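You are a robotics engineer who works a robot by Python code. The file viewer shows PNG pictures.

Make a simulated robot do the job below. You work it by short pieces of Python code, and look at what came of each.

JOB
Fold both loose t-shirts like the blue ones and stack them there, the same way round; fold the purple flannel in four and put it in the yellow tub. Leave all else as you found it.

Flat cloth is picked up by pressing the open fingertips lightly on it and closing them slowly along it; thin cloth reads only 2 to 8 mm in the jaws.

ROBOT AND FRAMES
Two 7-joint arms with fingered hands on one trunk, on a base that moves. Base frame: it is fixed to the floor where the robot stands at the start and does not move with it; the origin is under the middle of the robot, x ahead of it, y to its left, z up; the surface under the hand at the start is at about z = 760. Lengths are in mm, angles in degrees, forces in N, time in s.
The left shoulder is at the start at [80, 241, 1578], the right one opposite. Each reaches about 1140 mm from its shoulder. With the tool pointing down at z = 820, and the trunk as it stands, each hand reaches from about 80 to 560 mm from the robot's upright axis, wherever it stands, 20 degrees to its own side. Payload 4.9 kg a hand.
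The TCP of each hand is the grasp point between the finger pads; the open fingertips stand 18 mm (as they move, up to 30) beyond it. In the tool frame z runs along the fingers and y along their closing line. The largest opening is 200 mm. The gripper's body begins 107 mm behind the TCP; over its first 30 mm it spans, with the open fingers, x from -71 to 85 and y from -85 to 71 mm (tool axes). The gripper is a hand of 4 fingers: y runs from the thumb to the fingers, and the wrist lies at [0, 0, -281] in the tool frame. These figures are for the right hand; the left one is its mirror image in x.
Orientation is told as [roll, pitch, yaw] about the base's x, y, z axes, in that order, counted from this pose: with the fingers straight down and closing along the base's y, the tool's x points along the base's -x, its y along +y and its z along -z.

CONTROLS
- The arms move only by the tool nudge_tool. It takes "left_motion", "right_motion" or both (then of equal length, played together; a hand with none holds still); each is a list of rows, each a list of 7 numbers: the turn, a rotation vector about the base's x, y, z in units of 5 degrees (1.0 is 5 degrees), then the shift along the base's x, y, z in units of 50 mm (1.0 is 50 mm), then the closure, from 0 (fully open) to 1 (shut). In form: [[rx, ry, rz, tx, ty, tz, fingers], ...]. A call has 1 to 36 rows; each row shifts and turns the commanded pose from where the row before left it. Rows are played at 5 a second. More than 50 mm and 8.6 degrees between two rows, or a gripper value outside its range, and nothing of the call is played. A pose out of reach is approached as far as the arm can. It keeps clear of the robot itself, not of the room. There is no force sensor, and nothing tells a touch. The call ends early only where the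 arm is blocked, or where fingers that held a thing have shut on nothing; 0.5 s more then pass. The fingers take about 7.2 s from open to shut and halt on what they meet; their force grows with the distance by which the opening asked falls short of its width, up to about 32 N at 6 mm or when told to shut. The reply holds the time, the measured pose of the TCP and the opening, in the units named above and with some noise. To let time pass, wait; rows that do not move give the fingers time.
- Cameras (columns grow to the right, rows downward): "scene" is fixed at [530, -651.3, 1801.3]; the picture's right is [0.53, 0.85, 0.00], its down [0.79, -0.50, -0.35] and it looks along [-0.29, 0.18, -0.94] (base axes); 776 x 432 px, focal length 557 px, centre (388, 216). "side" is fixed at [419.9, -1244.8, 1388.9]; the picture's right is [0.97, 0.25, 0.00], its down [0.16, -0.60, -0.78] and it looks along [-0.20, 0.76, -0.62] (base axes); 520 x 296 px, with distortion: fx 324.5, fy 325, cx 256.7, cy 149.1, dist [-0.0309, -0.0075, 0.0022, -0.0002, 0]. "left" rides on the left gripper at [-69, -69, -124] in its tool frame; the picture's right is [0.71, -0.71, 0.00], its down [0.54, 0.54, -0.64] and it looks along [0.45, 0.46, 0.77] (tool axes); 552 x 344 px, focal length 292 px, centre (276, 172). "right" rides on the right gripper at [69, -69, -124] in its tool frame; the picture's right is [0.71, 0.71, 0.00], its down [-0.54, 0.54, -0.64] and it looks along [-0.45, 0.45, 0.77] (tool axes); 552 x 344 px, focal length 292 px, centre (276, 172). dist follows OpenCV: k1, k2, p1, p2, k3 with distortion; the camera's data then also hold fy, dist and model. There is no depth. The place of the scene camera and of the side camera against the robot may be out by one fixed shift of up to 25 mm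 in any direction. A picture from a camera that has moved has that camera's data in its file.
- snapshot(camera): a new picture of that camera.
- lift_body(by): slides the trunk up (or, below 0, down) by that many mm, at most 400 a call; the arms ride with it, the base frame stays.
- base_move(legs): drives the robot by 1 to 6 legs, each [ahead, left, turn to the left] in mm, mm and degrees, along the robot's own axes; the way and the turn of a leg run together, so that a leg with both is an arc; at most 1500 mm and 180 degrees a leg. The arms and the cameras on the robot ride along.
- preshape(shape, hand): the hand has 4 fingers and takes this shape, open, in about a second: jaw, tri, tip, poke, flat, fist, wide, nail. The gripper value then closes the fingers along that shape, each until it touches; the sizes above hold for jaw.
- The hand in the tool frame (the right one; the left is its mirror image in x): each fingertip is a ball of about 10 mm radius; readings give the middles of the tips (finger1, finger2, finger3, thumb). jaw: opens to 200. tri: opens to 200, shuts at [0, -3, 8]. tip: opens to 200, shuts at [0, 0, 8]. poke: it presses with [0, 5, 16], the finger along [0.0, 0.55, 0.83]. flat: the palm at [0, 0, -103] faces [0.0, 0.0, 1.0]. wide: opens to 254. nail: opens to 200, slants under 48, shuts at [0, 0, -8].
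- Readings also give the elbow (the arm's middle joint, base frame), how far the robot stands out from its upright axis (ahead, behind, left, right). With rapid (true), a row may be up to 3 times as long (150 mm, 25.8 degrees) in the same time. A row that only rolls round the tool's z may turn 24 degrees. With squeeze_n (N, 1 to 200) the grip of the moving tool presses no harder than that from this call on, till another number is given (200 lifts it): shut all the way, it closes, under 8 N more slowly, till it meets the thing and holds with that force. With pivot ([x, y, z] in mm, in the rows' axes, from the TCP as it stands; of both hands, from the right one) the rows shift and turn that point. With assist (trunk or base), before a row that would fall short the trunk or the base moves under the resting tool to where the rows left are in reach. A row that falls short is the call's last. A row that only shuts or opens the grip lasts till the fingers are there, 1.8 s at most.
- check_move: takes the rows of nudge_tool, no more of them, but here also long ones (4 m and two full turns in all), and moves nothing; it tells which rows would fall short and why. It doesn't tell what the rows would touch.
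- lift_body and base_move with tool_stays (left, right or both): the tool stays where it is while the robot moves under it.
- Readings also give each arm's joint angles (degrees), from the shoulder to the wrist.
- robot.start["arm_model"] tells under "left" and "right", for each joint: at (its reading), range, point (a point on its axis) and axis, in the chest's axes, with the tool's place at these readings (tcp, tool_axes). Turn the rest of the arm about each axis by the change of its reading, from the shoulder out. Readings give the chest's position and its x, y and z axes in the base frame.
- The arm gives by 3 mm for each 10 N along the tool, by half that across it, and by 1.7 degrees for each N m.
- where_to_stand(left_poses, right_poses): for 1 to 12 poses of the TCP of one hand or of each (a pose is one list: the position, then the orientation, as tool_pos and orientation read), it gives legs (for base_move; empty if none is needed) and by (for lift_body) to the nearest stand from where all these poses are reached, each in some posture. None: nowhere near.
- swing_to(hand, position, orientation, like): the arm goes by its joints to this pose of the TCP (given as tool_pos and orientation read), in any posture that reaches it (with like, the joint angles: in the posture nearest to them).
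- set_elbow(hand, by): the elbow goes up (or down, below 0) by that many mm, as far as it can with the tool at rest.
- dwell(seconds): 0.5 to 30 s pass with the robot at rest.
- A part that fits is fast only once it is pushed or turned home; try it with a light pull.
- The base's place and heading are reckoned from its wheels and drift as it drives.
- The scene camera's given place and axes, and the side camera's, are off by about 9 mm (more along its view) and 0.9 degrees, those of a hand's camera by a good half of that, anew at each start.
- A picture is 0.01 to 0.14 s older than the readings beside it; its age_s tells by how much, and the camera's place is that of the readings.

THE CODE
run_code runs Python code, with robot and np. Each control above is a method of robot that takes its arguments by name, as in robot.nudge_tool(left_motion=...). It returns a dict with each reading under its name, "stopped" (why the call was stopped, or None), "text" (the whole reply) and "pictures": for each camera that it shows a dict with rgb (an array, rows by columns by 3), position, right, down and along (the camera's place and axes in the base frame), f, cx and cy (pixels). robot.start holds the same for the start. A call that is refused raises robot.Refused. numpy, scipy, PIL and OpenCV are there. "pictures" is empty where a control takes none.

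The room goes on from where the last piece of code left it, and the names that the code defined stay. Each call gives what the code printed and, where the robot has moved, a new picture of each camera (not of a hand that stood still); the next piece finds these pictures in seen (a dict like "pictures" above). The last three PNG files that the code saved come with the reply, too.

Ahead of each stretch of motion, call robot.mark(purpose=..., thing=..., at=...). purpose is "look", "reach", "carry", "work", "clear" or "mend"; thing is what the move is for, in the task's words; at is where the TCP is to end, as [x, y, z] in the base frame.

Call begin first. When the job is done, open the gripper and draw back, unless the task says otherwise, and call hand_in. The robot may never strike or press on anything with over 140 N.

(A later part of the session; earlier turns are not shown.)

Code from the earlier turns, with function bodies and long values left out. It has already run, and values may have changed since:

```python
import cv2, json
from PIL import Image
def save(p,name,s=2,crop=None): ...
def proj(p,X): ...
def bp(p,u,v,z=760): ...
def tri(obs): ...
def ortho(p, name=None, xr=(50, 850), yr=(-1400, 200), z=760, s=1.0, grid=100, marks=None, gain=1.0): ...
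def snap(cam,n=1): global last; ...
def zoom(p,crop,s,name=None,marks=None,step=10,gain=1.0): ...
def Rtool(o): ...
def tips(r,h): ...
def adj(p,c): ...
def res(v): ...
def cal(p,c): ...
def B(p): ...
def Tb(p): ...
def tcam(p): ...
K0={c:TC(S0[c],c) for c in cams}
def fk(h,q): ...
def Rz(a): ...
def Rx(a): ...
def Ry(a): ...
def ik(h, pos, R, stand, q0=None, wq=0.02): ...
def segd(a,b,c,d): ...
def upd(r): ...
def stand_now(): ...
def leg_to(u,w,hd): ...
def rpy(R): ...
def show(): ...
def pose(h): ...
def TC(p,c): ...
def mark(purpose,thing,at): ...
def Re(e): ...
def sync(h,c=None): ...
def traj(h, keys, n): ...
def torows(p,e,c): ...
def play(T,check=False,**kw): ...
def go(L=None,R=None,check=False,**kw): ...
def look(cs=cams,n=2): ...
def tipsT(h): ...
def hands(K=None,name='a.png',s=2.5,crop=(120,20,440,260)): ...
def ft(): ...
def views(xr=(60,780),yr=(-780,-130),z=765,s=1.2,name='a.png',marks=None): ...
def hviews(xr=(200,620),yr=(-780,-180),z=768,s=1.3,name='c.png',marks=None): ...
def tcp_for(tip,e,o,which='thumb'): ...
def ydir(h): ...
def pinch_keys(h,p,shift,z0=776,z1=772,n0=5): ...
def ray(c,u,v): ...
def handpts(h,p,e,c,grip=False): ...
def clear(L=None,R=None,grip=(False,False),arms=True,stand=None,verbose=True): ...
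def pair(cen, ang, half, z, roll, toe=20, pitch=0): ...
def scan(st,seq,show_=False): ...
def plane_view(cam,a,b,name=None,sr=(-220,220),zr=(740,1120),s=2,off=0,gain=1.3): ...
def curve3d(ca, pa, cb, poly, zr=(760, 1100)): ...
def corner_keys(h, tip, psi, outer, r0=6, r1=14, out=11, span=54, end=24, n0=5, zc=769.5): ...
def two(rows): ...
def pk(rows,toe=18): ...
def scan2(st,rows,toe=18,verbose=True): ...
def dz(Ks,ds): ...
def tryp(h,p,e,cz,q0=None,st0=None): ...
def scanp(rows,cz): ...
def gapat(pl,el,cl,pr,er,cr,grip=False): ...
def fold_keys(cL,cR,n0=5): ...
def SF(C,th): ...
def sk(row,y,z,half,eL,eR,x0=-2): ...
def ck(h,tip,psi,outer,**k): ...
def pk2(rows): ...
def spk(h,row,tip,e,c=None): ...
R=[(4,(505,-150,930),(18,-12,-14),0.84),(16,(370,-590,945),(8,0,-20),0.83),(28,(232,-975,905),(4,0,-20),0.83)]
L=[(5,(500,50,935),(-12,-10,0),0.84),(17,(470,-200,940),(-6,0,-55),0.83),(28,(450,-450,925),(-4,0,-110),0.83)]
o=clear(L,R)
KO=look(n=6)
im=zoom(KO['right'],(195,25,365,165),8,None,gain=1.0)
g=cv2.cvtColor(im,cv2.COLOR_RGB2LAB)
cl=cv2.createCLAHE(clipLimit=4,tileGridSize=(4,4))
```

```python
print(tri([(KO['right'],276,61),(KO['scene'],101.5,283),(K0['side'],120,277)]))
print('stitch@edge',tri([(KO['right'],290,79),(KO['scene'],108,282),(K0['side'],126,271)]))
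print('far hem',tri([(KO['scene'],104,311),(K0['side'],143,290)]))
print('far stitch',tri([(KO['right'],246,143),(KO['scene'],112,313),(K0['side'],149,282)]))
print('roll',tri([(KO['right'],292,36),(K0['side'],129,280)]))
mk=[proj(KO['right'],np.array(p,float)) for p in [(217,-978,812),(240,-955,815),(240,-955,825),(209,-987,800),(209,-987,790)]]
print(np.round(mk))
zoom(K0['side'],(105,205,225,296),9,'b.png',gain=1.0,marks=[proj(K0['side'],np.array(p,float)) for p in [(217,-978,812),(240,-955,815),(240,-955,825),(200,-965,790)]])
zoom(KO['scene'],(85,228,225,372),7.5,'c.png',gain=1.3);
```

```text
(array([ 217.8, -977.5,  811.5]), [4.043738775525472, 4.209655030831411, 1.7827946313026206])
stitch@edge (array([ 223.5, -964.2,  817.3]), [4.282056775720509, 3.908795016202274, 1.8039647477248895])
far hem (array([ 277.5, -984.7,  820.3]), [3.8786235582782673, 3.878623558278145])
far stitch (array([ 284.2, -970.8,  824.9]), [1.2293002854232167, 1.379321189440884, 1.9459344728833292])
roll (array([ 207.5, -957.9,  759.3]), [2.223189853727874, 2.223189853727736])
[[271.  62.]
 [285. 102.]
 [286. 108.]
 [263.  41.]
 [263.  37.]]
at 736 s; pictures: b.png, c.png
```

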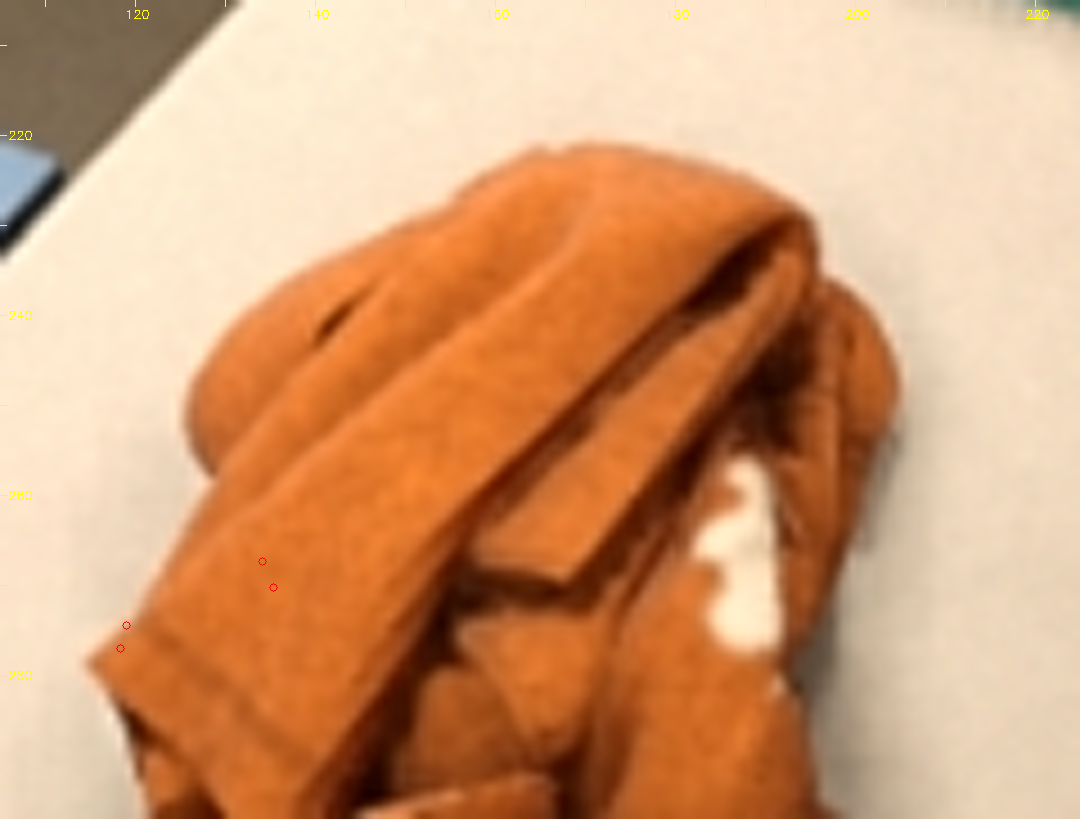

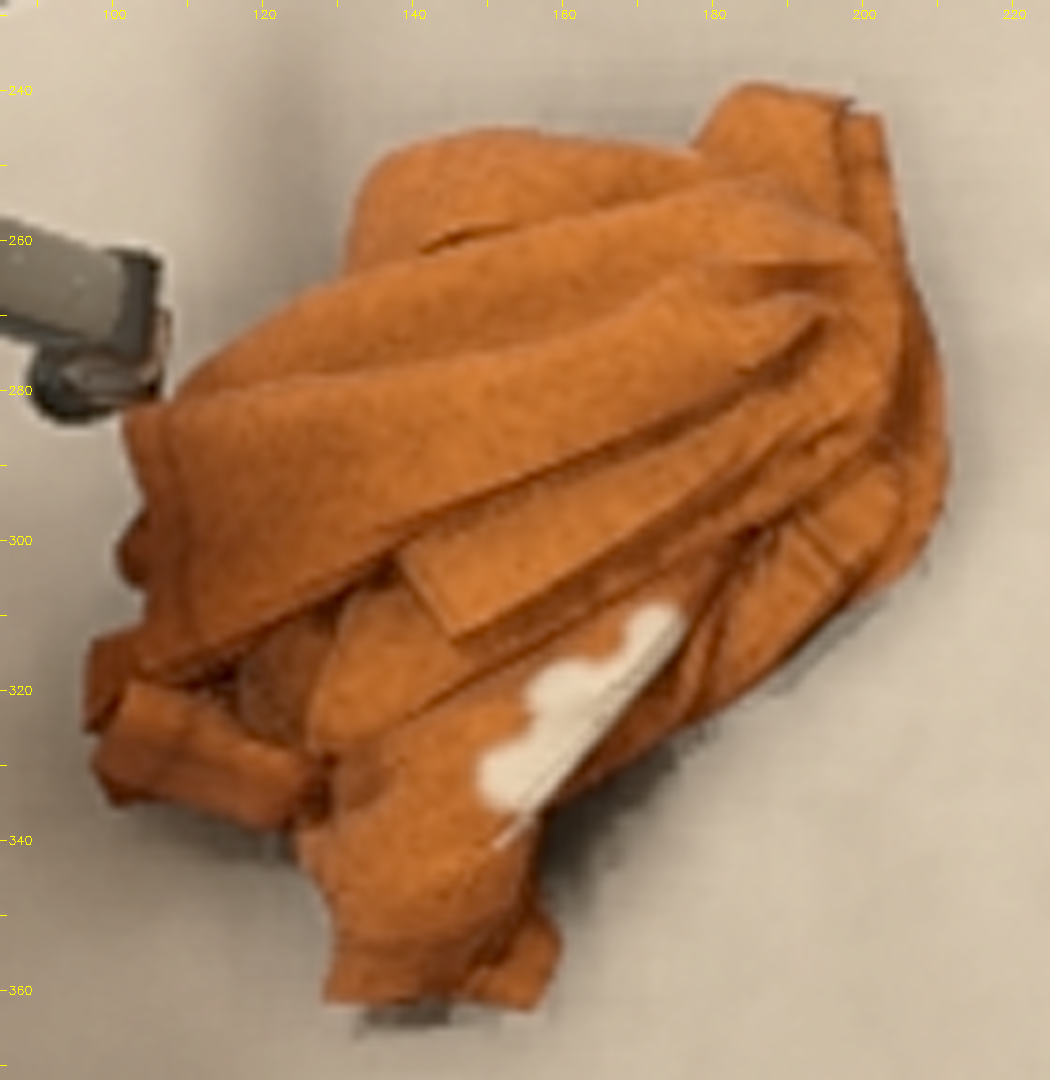

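```python
P=np.array([228,-967,817.])
for ro,ps in ((55,-40),(48,-45),(42,-50)):
    e=(ro,0,ps); z=Re(e)[:,2]; p=P-8*z
    R=[(8,p-45*z+[0,0,12],(ro-6,0,ps),0.8),(12,p,e,0.8)]
    print(e,p.round(),tryp('right',p,e,1660)); o=clear(None,R)
```

```text
(55, 0, -40) [ 224. -972.  822.] r [ 223.8 -972.   821.6] cz1660 err 0 q [  51   27   34   26   16  -94 -147] elb [  36 -859 1277]
gap [320 320 323 329 335 339 349 365 376 379 383 386 387]
zmin 903.0 780.0
ikerr 0.0 0.0 L j6 -98.0 -98.0 j7 11.0 11.0 R j6 -104.0 -94.0 j7 -147.0 -123.0
(48, 0, -45) [ 224. -971.  822.] r [ 223.8 -971.2  822.4] cz1660 err 0 q [  38   16   38   49   24  -96 -137] elb [  36 -775 1240]
gap [320 320 322 326 332 339 342 346 351 355 359 362 363]
zmin 903.0 783.0
ikerr 0.0 0.0 L j6 -98.0 -98.0 j7 11.0 11.0 R j6 -101.0 -94.0 j7 -137.0 -123.0
(42, 0, -50) [ 224. -970.  823.] r [ 223.9 -970.4  822.9] cz1660 err 0 q [  32    9   37   60   29  -92 -127] elb [  17 -729 1225]
gap [320 320 322 324 328 333 337 341 345 346 346 346 346]
zmin 903.0 785.0
ikerr 0.0 0.0 L j6 -98.0 -98.0 j7 11.0 11.0 R j6 -97.0 -92.0 j7 -127.0 -118.0
at 736 s; pictures: none, as the robot has not moved
```

```python
e=(48,0,-43); z=Re(e)[:,2]; p=P-8*z
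R=[(8,p-40*z+[0,0,8],(43,0,-41),0.79),(12,p,e,0.79)]
mark('reach','orange t-shirt',p); r=go(None,R)
K=look(['right','side'],n=3); zoom(K['right'],(120,20,440,260),4,'a.png',gain=1.5); zoom(K['side'],(60,180,220,296),6,'b.png',gain=1.3); print(tipsT('right').round())
```

```text
right max step mm/deg 15.4 7.8 rows 12
right err [-0.3 -0.5 -0.5]
left T [ 448.4 -450.   924.7] rpy [  -4.2    0.  -110.1] w 32.8 q [-84.   7.  68.  91.  -6. -98.  10.] elb [ 111. -245. 1218.]
right T [ 223.6 -971.8  821.9] rpy [ 47.9   0.3 -42.7] w 40.0 q [  39.   18.   37.   47.   22.  -96. -138.] elb [  38. -787. 1244.]
t 738.4 stand [ -54.3 -382.2  -14.9 1660. ] stopped None
[[  110.  -881.   831.]
 [  242.  -953.   838.]
 [  324. -1078.   831.]
 [  213.  -982.   793.]]
at 738 s; pictures: scene, right, side, a.png, b.png
```

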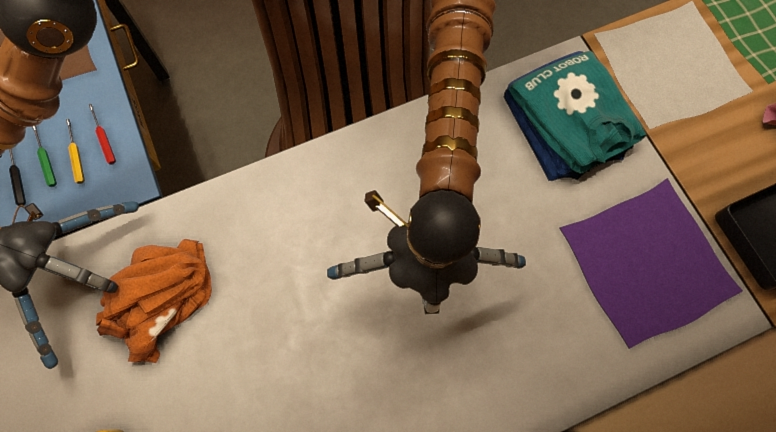

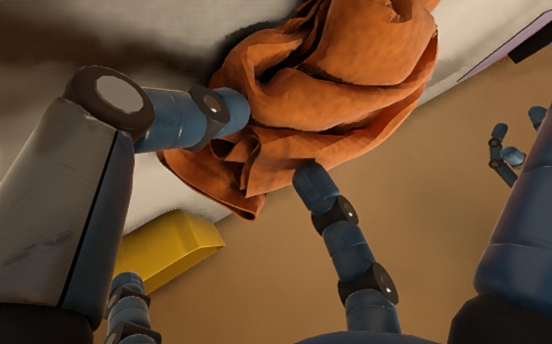

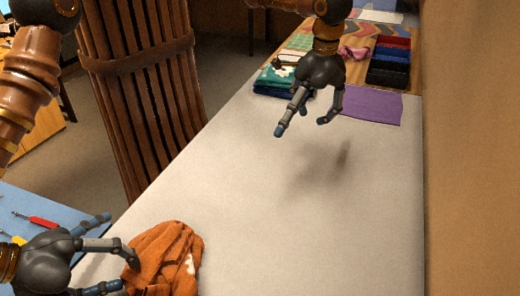

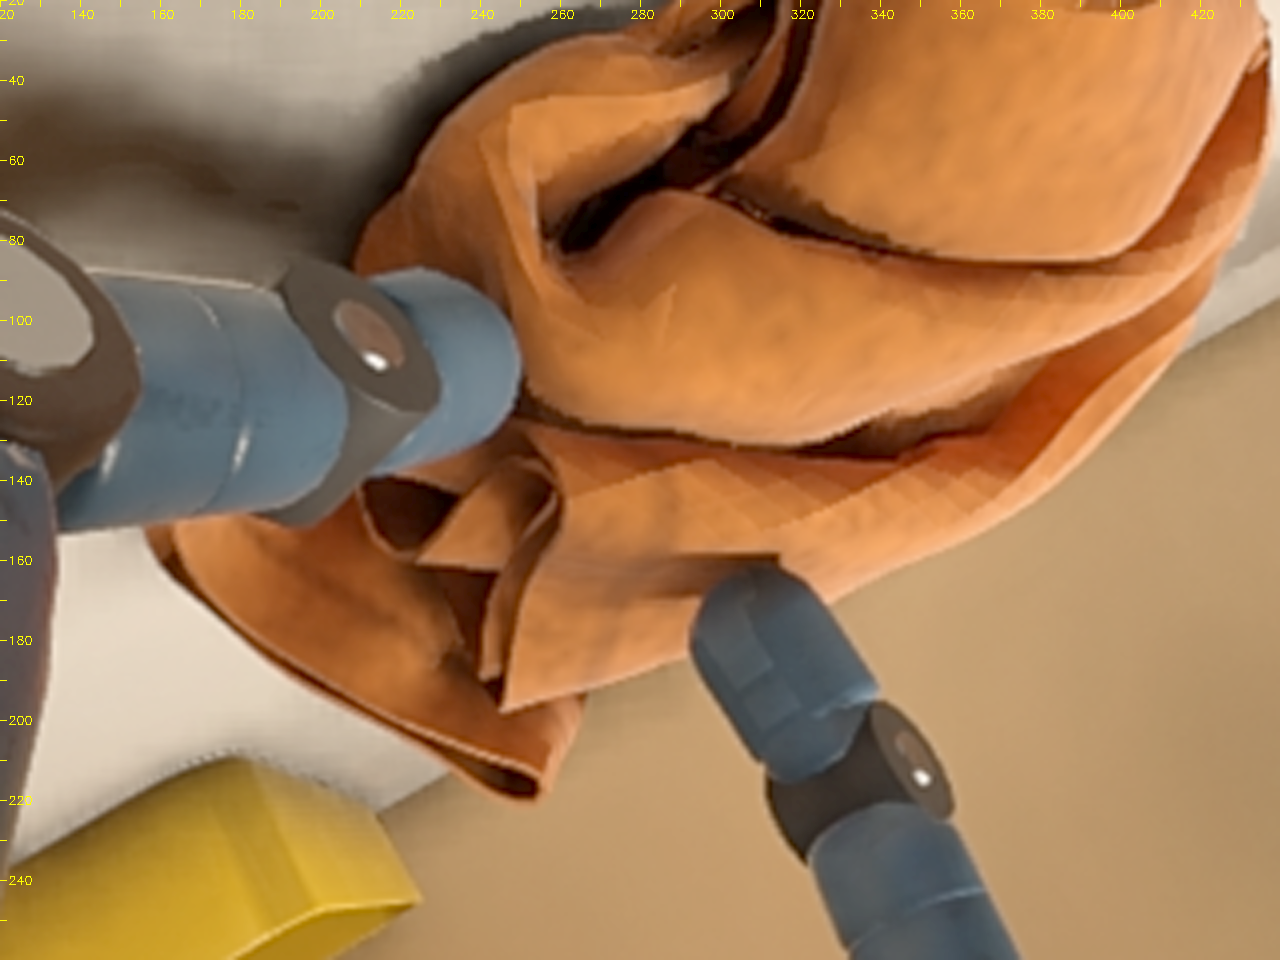

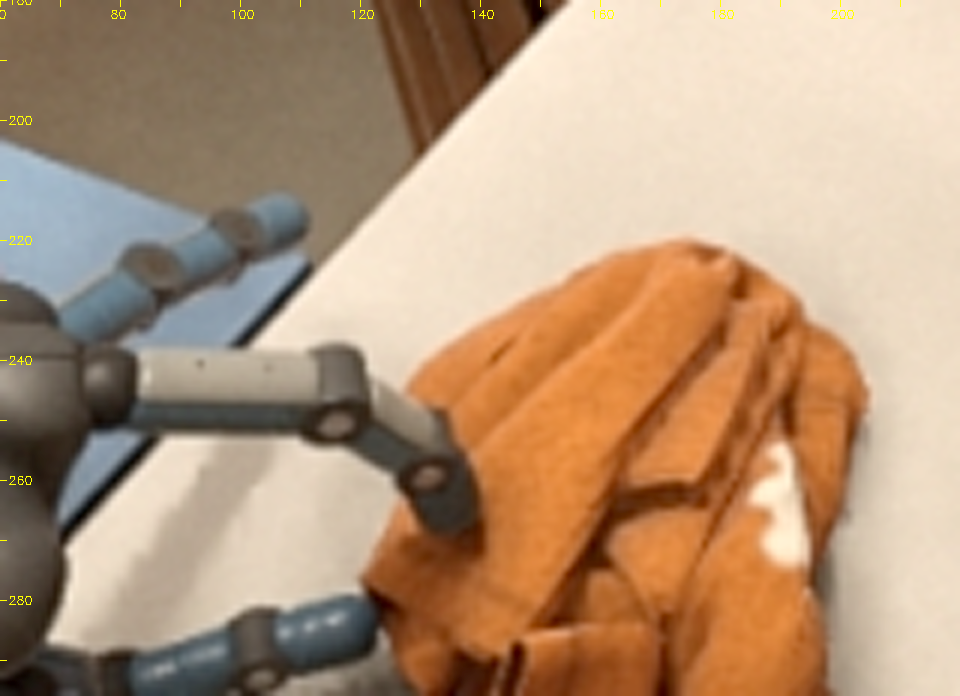

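```python
R=[(4,p+2*z,None,0.9),(8,p+2*z,None,1.0),(11,None,None,1.0)]
r=go(None,R,squeeze_n=9)
K=look(['right'],n=2); zoom(K['right'],(120,20,440,260),4,'a.png',gain=1.5);
```

```text
right max step mm/deg 0.7 0.0 rows 11
right err [-0.9 -0.5 -0.5]
left T [ 448.3 -449.9  924.7] rpy [  -4.2    0.  -110.1] w 32.8 q [-84.   7.  68.  91.  -6. -98.  10.] elb [ 111. -245. 1218.]
right T [ 224.1 -970.7  820.5] rpy [ 47.8   0.3 -42.7] w 21.6 q [  39.   18.   37.   46.   22.  -96. -138.] elb [  38. -787. 1244.]
t 741.1 stand [ -54.3 -382.2  -14.9 1660. ] stopped None
at 741 s; pictures: scene, right, side, a.png
```

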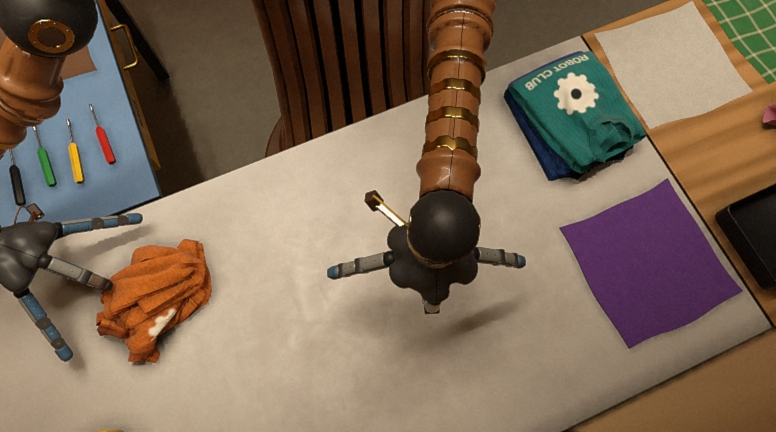

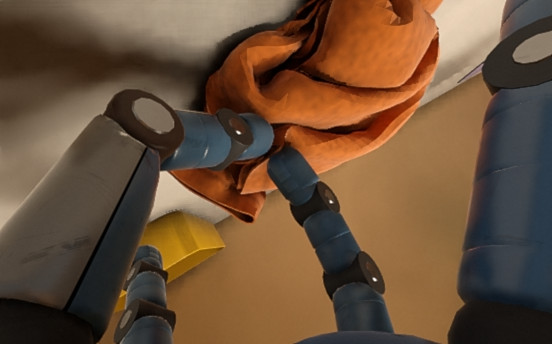

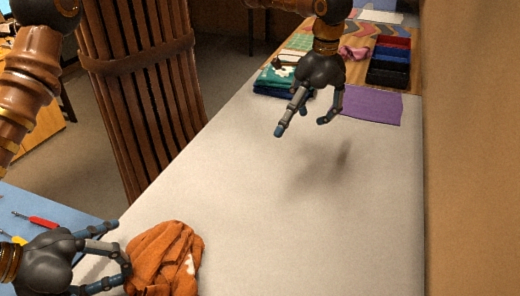

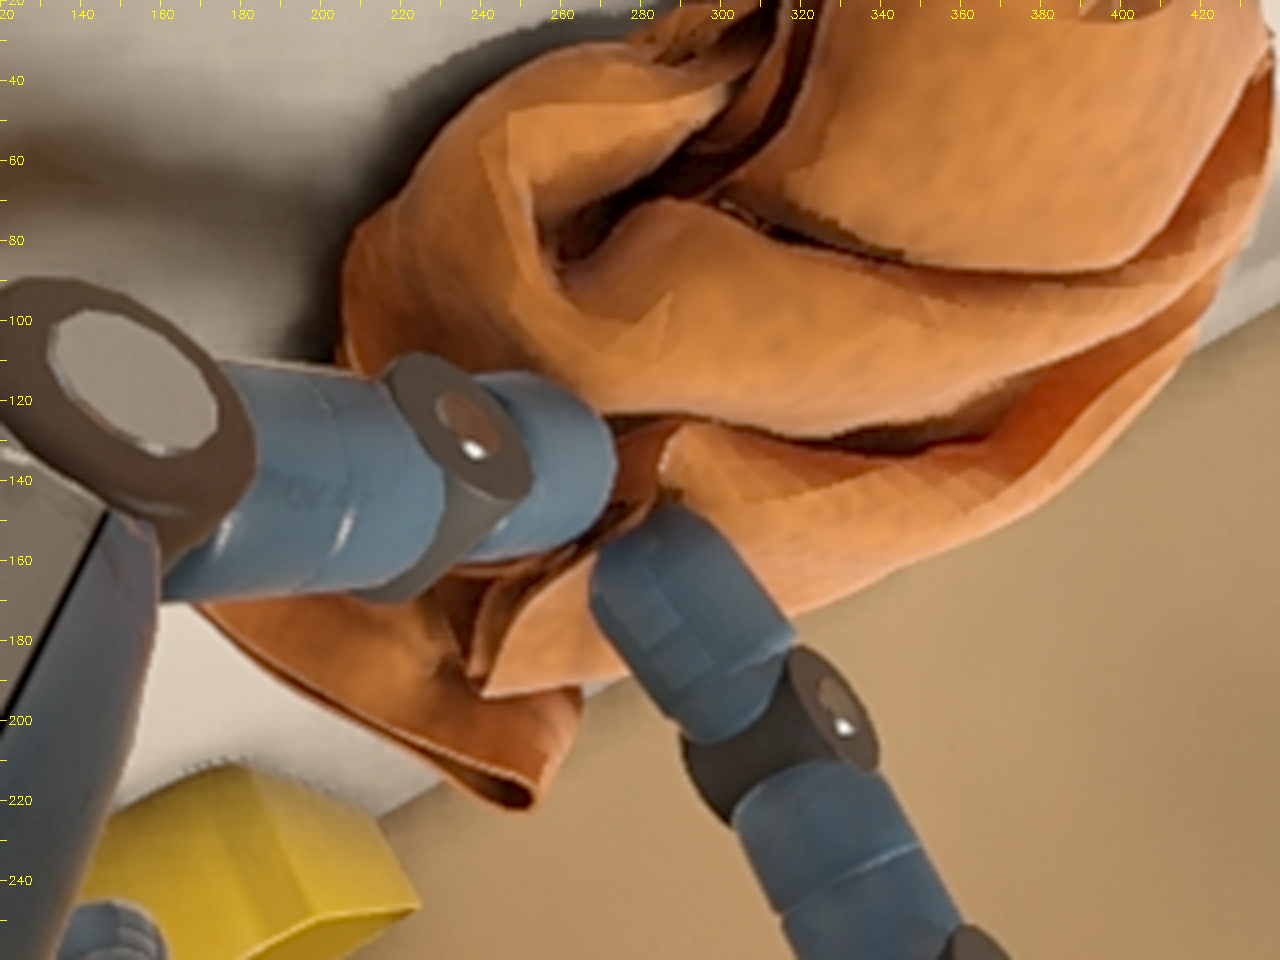

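```python
R=[(4,(228,-968,865),(42,0,-43),None),(12,(260,-900,1000),(24,0,-45),None)]
o=clear(None,R,grip=(False,True))
mark('carry','orange t-shirt',R[-1][1]); r=go(None,R)
K=look(['right','side','scene'],n=3); zoom(K['right'],(100,0,460,280),3.5,'a.png',gain=1.5); zoom(K['side'],(40,110,260,296),5,'b.png',gain=1.3); zoom(K['scene'],(0,170,260,400),4,'c.png',gain=1.3);
```

```text
gap [366 361 352 345 342 340 336 329 326 317 308 302 299]
zmin 903.0 796.0
ikerr 0.0 0.0 L j6 -98.0 -98.0 j7 11.0 11.0 R j6 -105.0 -96.0 j7 -138.0 -94.0
right max step mm/deg 26.3 3.0 rows 12
right err [-0.6 -0.7 -0.4]
left T [ 448.2 -450.   924.7] rpy [  -4.2    0.  -110.1] w 32.8 q [-84.   7.  68.  91.  -6. -98.  10.] elb [ 110. -246. 1218.]
right T [ 259.4 -900.7  999.6] rpy [ 23.9   0.2 -45.3] w 20.4 q [  16.   -6.   24.  108.   27. -105.  -94.] elb [ -58. -646. 1211.]
t 744.0 stand [ -54.3 -382.2  -14.9 1660. ] stopped None
at 745 s; pictures: scene, right, side, a.png, b.png, c.png
```

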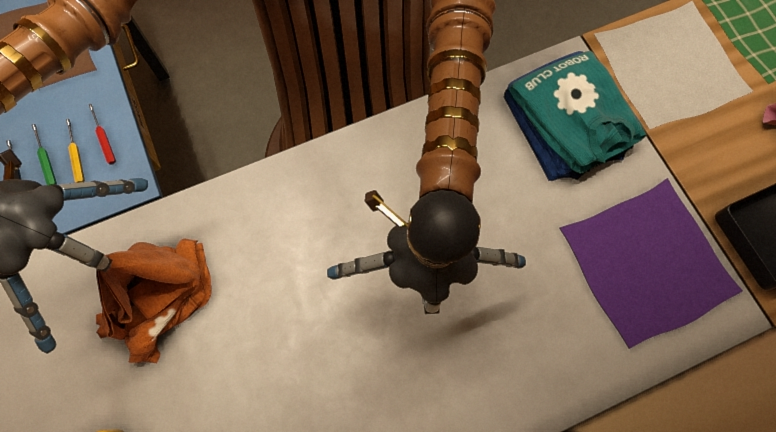

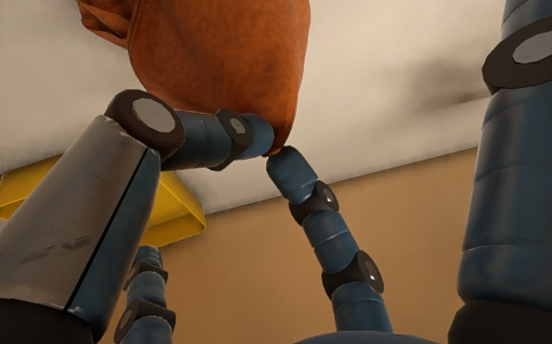

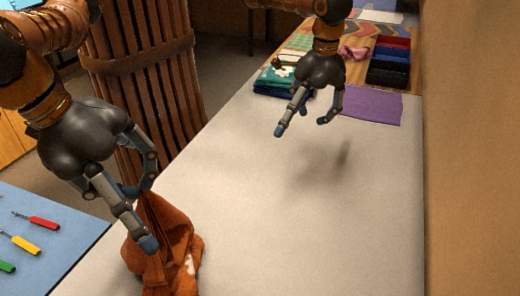

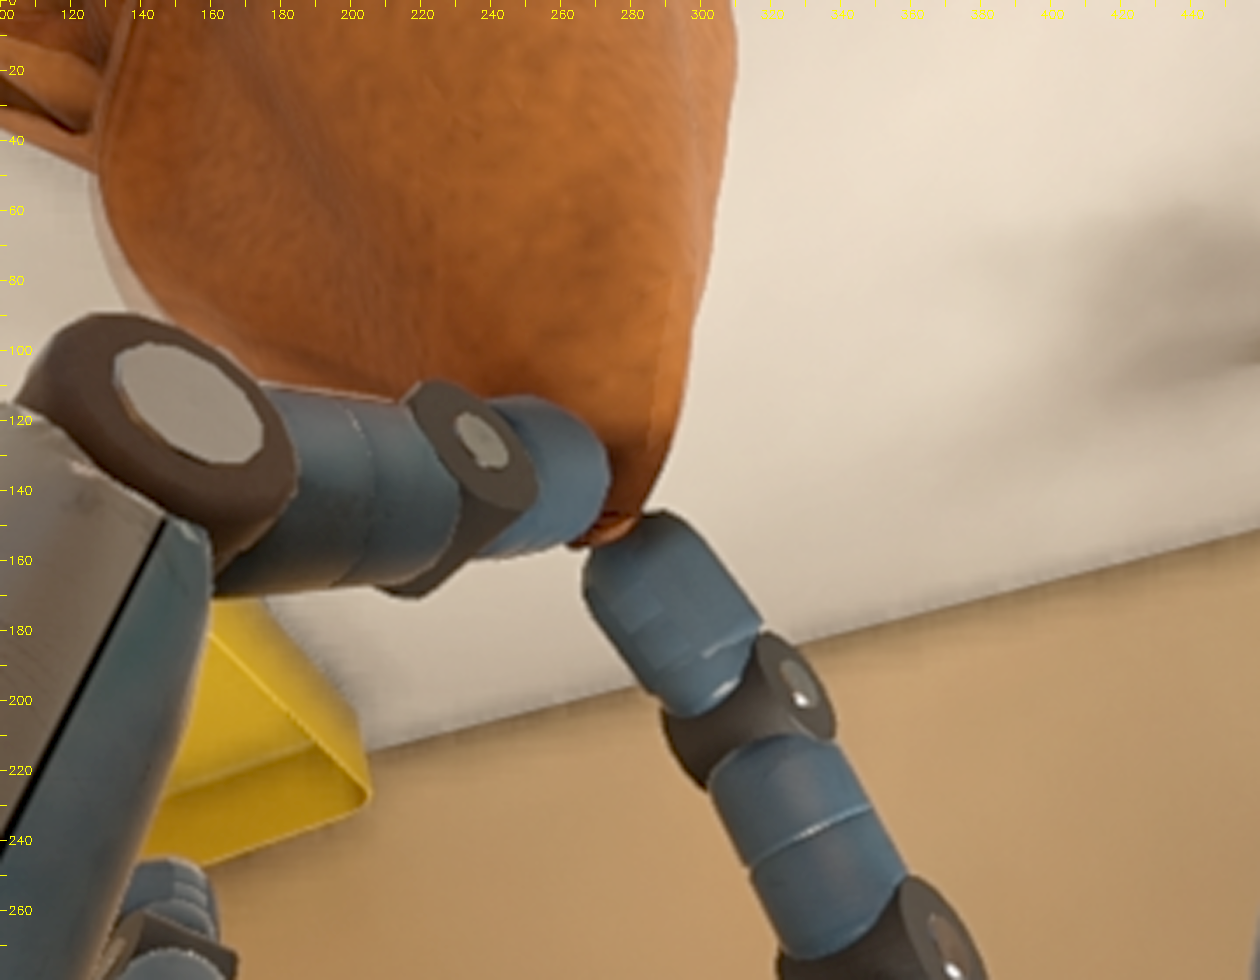

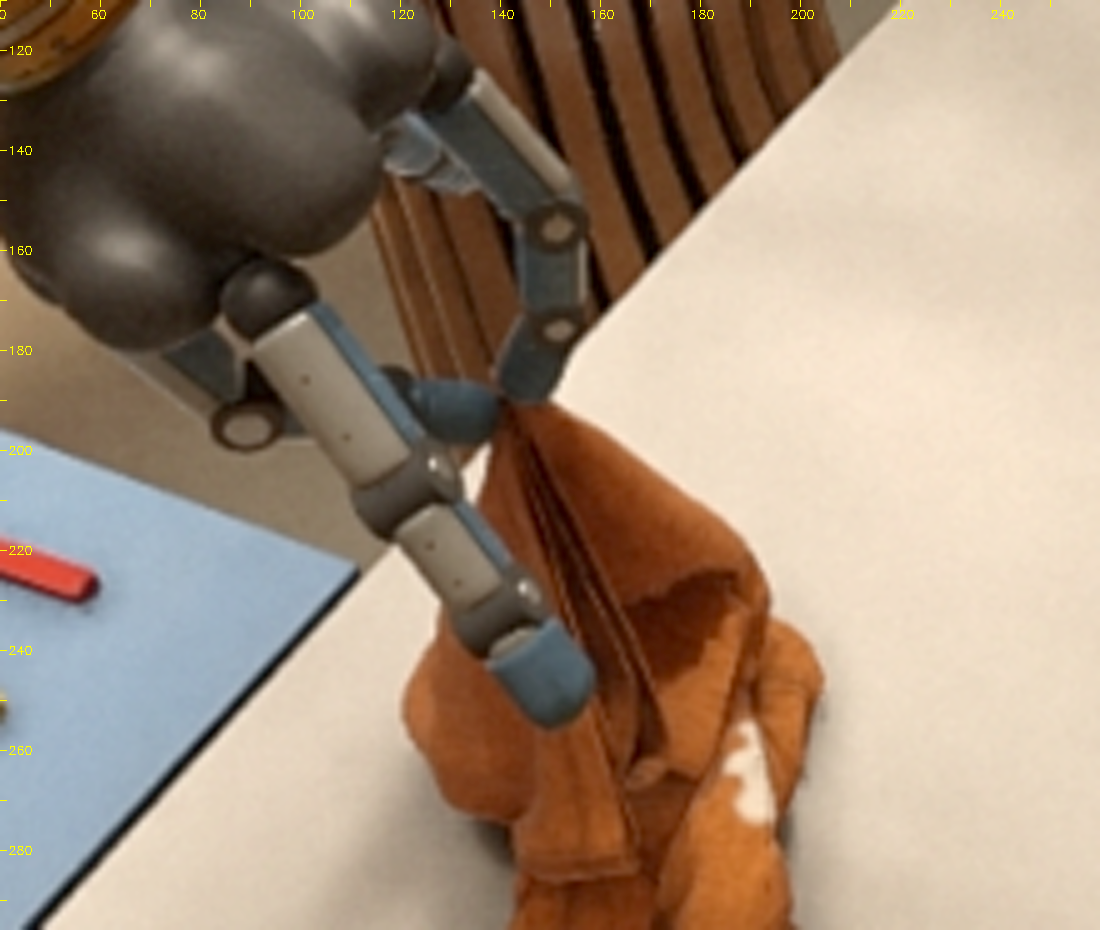

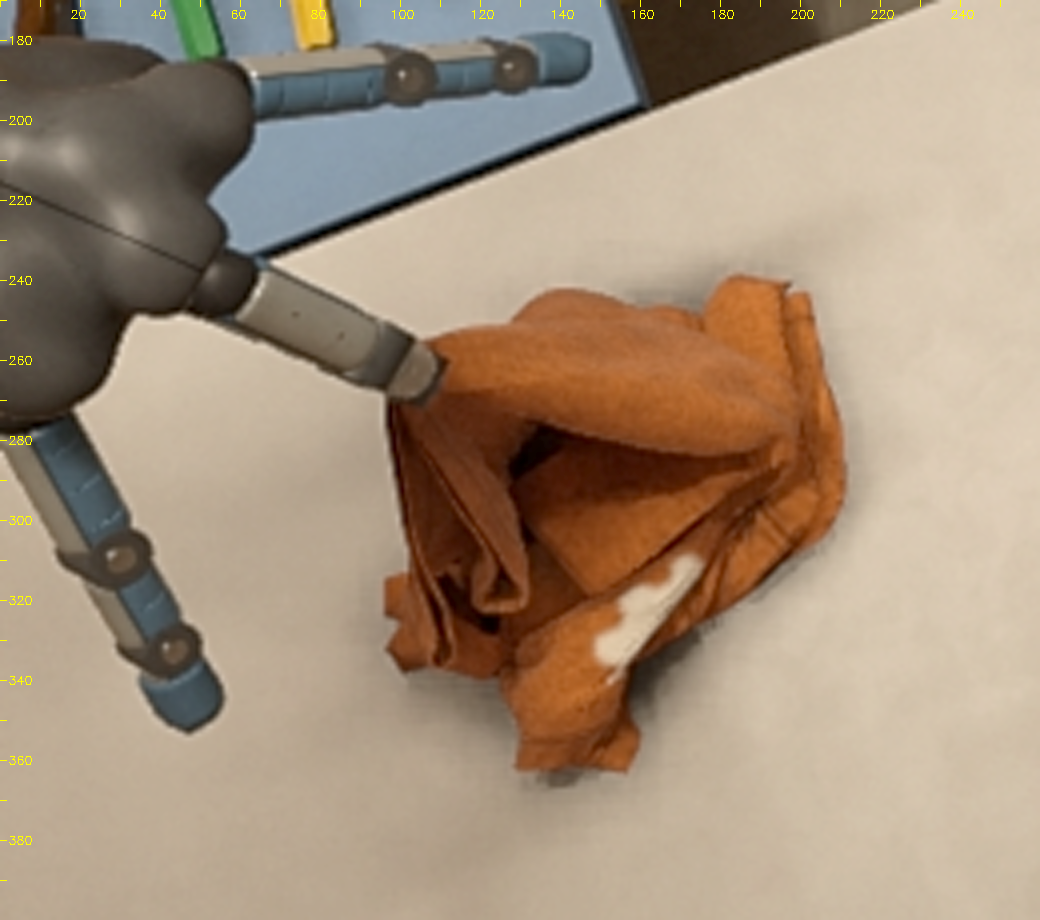

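```python
K=look(['right','side','scene'],n=6)
def enh(im,name):
    g=cv2.cvtColor(im,cv2.COLOR_RGB2LAB); cl=cv2.createCLAHE(clipLimit=3,tileGridSize=(3,3)); g[...,0]=cl.apply(g[...,0]); Image.fromarray(cv2.cvtColor(g,cv2.COLOR_LAB2RGB)).save(name)
enh(zoom(K['side'],(115,180,215,296),10,None,gain=1.3),'a.png'); enh(zoom(K['scene'],(85,245,205,365),9,None,gain=1.4),'b.png')
print(tri([(K['side'],166,283),(K['scene'],110,336)]),tri([(K['side'],170,264),(K['scene'],130,322)]),tri([(K['side'],178,265),(K['scene'],147,318)]))
```

```text
(array([ 331.4, -972. ,  857.5]), [0.11957088605984455, 0.11957088606000166]) (array([ 318.8, -937. ,  855.7]), [2.729190431066463, 2.729190431066356]) (array([ 316.2, -918.6,  825.2]), [0.7199075282715505, 0.7199075282713636])
at 745 s; pictures: a.png, b.png
```

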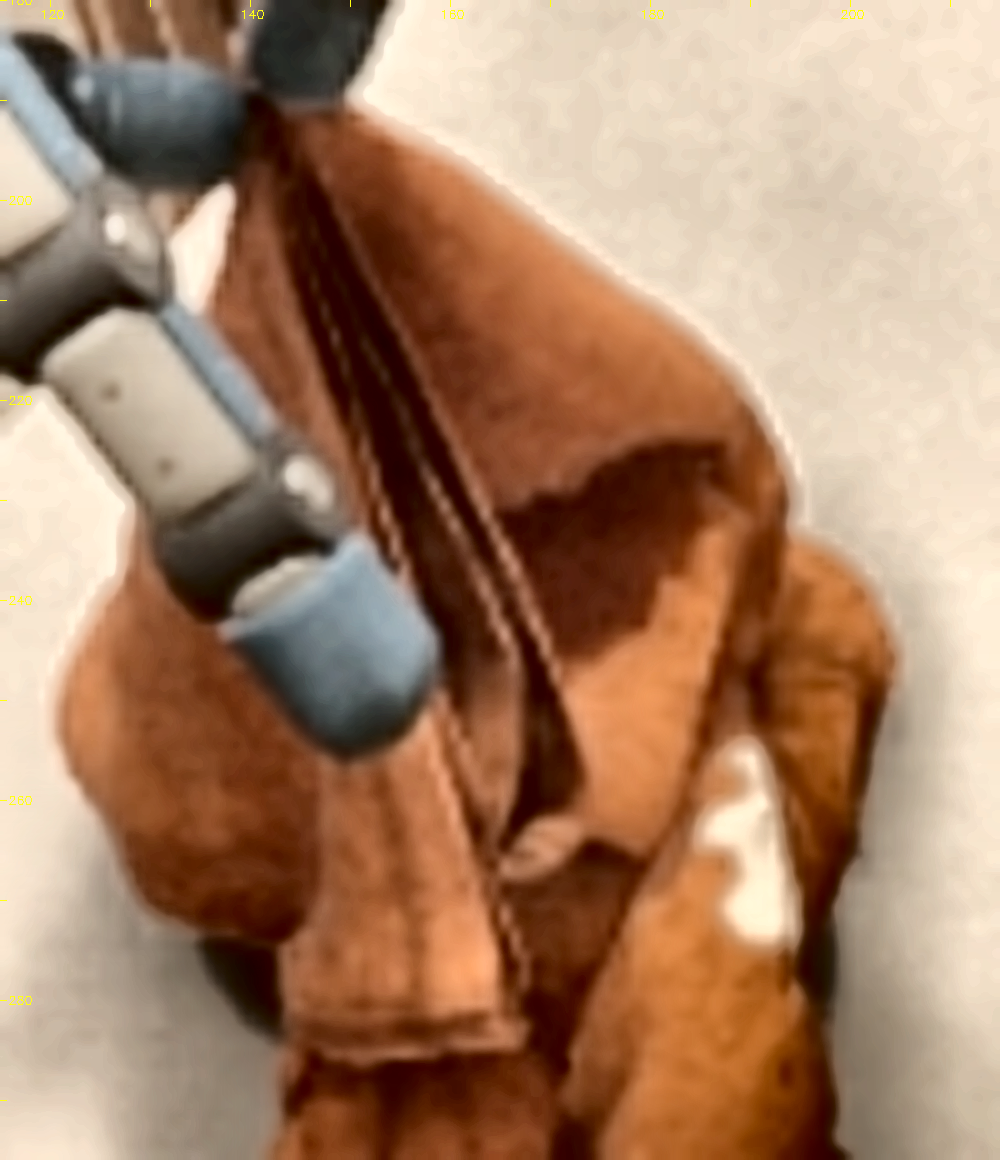

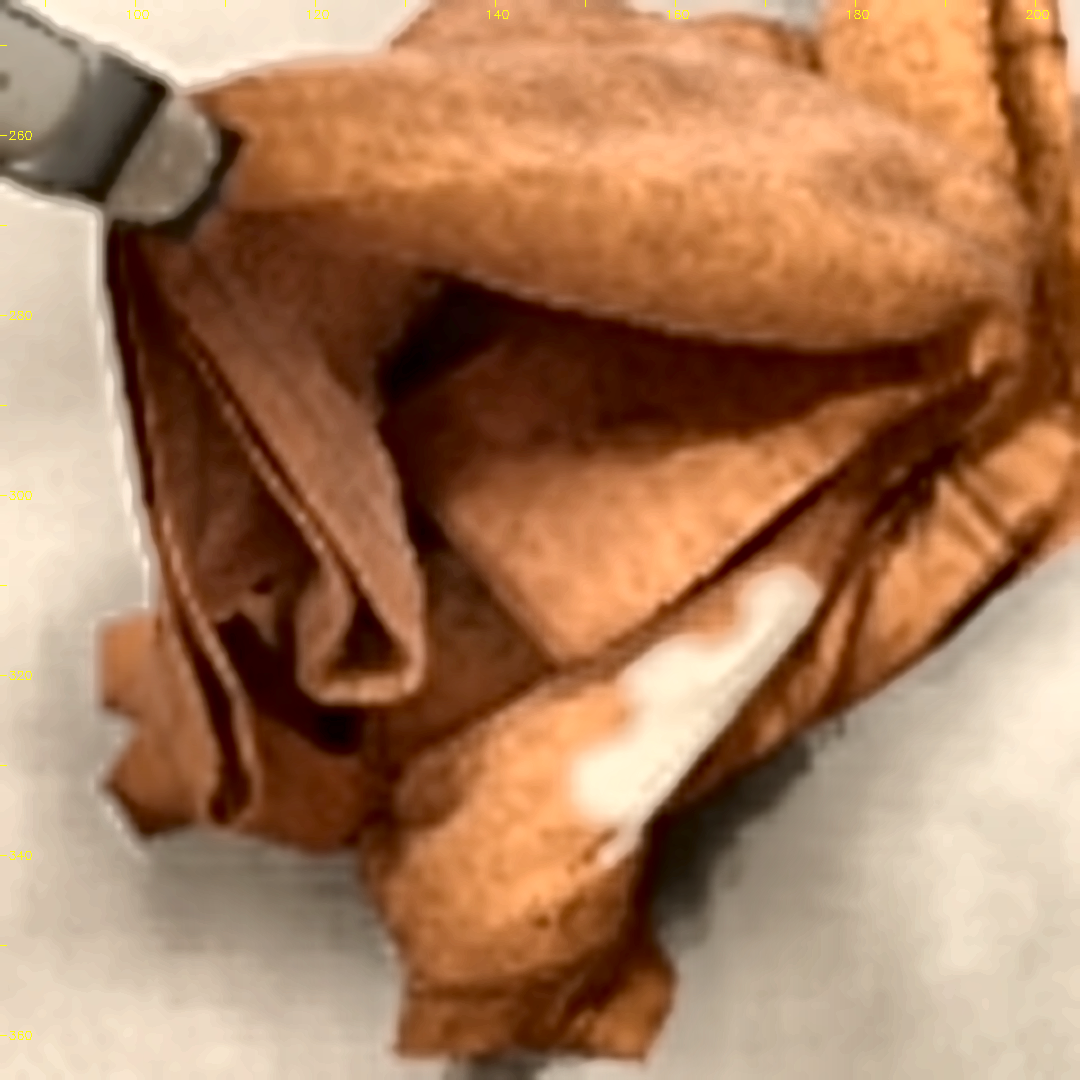

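```python
for ro in (10,20,35,50):
    for z_ in (1080,1130):
        print(ro,tryp('right',(300,-680,z_),(ro,0,-25),1660))
```

```text
10 r (300, -680, 1080) cz1660 err 0 q [  -1  -13    2  129   11 -113  -75] elb [ -98 -624 1216]
10 r (300, -680, 1130) cz1660 err 0 q [ -66  -21   54  134   29 -114  -52] elb [ -96 -766 1235]
20 r (300, -680, 1080) cz1660 err 0 q [   3  -15    5  128   23 -111  -79] elb [-107 -618 1218]
20 r (300, -680, 1130) cz1660 err 0 q [ -32  -15   34  133   31 -114  -67] elb [-108 -684 1220]
35 r (300, -680, 1080) cz1660 err 0 q [   9  -15    9  124   40 -109  -85] elb [-111 -612 1219]
35 r (300, -680, 1130) cz1660 err 0 q [   3  -14   14  129   42 -114  -79] elb [-102 -626 1217]
50 r (300, -680, 1080) cz1660 err 0 q [  13  -15   13  116   55 -109  -90] elb [-107 -610 1218]
50 r (300, -680, 1130) cz1660 err 0 q [  13  -14   13  122   57 -113  -84] elb [-100 -614 1217]
at 745 s; pictures: none, as the robot has not moved
```

```python
R=[(5,(280,-810,1055),(22,0,-35),None),(14,(300,-580,1065),(18,0,-15),None)]
L=[(12,(470,-240,925),(-6,0,-115),None)]
o=clear(L,R,grip=(False,True))
if o[:,1].min()>20 and o[:,4:6].max()<2:
    mark('carry','orange t-shirt',R[-1][1]); r=go(L,R)
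K=look(n=4); enh(zoom(K['side'],(100,70,320,296),4.5,None,gain=1.3),'a.png'); enh(zoom(K['scene'],(100,90,400,380),3.5,None,gain=1.4),'b.png')
```

```text
gap [299 299 301 304 308 311 313 309 301 290 276 260 243 229 224]
zmin 902.0 977.0
ikerr 0.0 0.0 L j6 -99.0 -98.0 j7 5.0 12.0 R j6 -111.0 -105.0 j7 -94.0 -75.0
left max step mm/deg 26.1 0.7 rows 14
right max step mm/deg 34.4 3.0 rows 14
left err [-1.7 -0.2 -0.4]
right err [-0.3 -1.4 -0.5]
left T [ 468.3 -240.2  924.6] rpy [  -6.    -0.1 -114.7] w 32.8 q [-79. -16.  66. 100.  16. -98.   5.] elb [ 128.  -62. 1226.]
right T [ 299.7 -581.4 1064.5] rpy [ 18.2   0.1 -15.2] w 20.0 q [  -5.  -16.   -3.  127.   18. -108.  -76.] elb [-120. -621. 1218.]
t 749.2 stand [ -54.3 -382.2  -14.9 1659.5] stopped None
at 749 s; pictures: scene, right, left, side, a.png, b.png
```

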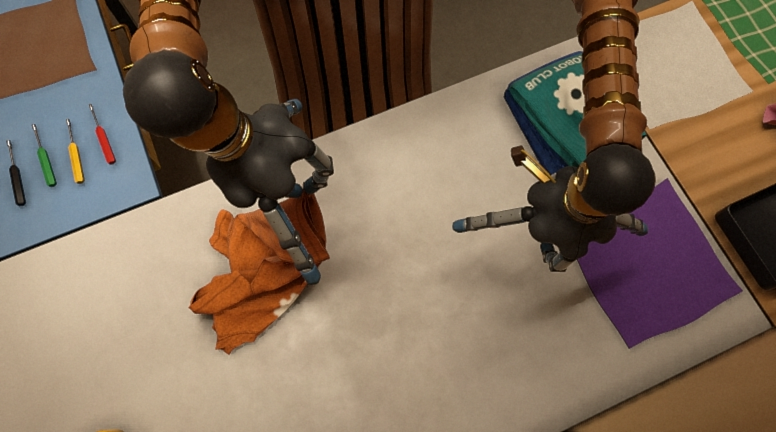

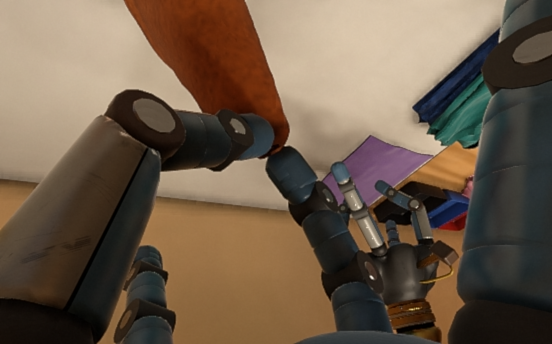

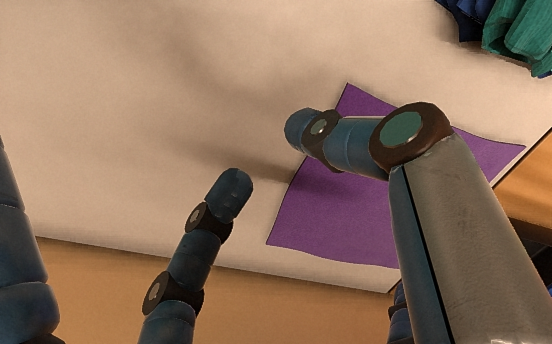

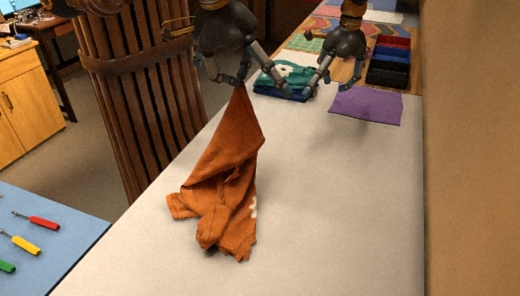

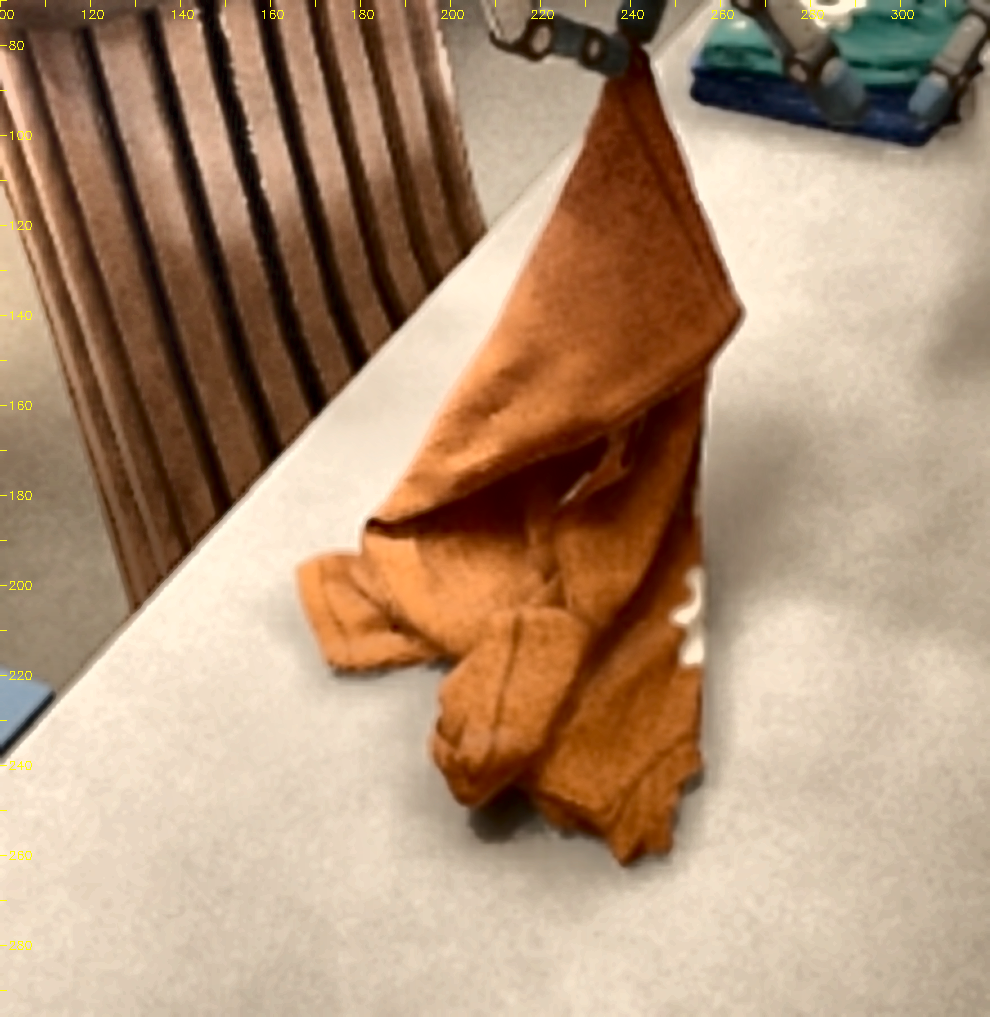

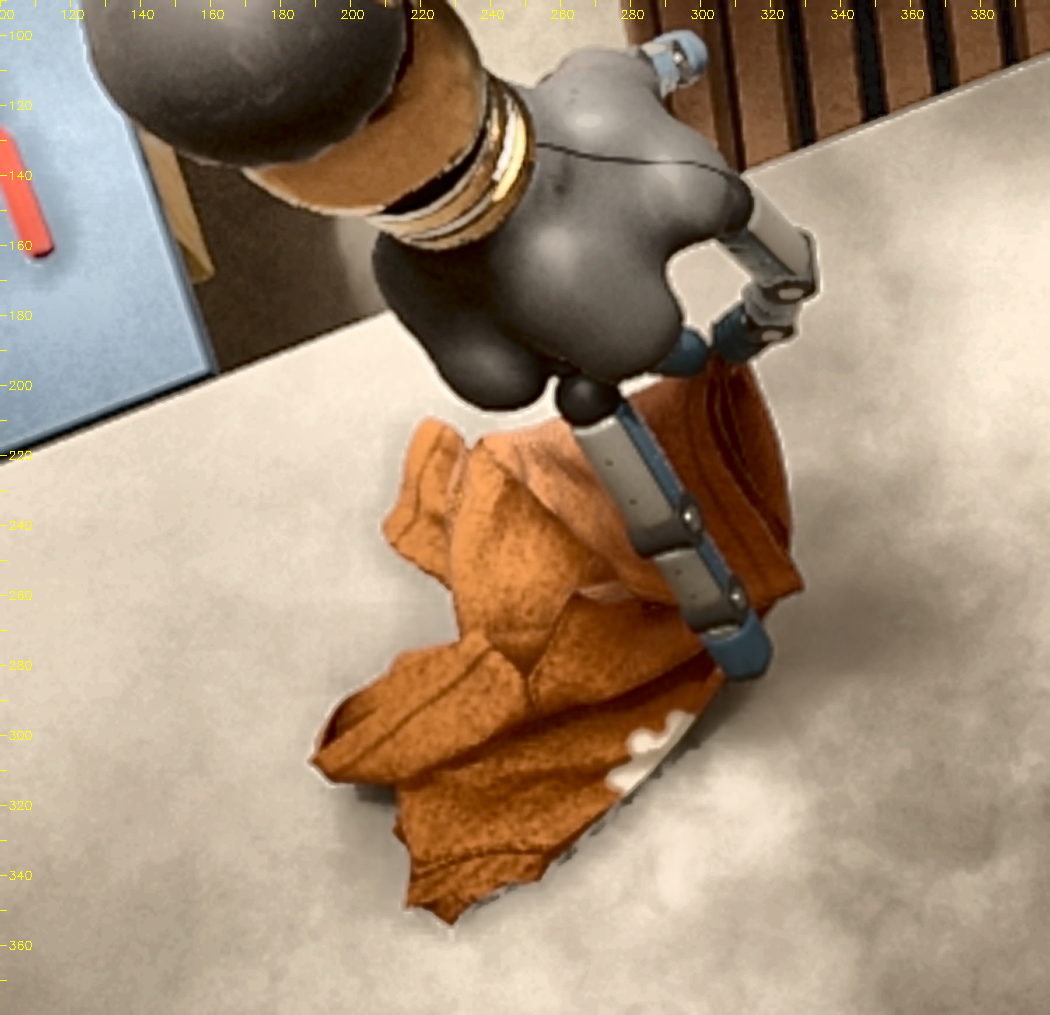

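```python
print(tri([(K['side'],265,139),(K['scene'],329,258)]),tri([(K['side'],183,186),(K['scene'],240,216)]))
R=[(6,(305,-470,965),(6,-4,-8),None),(12,(280,-400,865),(-6,-10,0),None),(17,(255,-375,822),(-12,-12,0),None)]
L=[(14,(520,-170,925),(-6,0,-190),None)]
o=clear(L,R,grip=(False,True))
if o[:,1].min()>20 and o[:,4:6].max()<2:
    mark('carry','orange t-shirt',R[-1][1]); r=go(L,R)
K=look(n=4); enh(zoom(K['side'],(150,70,370,270),4.5,None,gain=1.3),'a.png'); ortho(K['scene'],'b.png',xr=(100,560),yr=(-950,-250),z=775,s=2,grid=50,gain=1.3);
```

```text
(array([ 367.5, -588.7,  913.7]), [0.4568062553422721, 0.4568062553422202]) (array([ 193.9, -713. ,  804.6]), [0.07339924164280046, 0.07339924164274764])
gap [224 218 202 180 155 136 128 130 136 146 157 164 169 170 172 171 169 168]
zmin 902.0 780.0
ikerr 0.0 0.0 L j6 -98.0 -84.0 j7 -54.0 5.0 R j6 -108.0 -80.0 j7 -75.0 -37.0
left max step mm/deg 9.2 8.0 rows 17
right max step mm/deg 32.8 3.1 rows 17
left err [-1.6  0.5 -1.1]
right err [-0.2 -0.  -0.5]
left T [ 518.4 -169.5  923.9] rpy [ -5.9  -0.3 170. ] w 32.8 q [-96. -39.  65.  98.  30. -85. -54.] elb [ 212.   65. 1300.]
right T [ 254.8 -375.   821.5] rpy [-12.  -11.7   0.1] w 20.0 q [-28.  -7. -34.  85. -21. -80. -38.] elb [ -68. -619. 1213.]
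t 753.2 stand [ -54.3 -382.2  -14.9 1660.4] stopped None
at 753 s; pictures: scene, right, left, side, a.png, b.png
```

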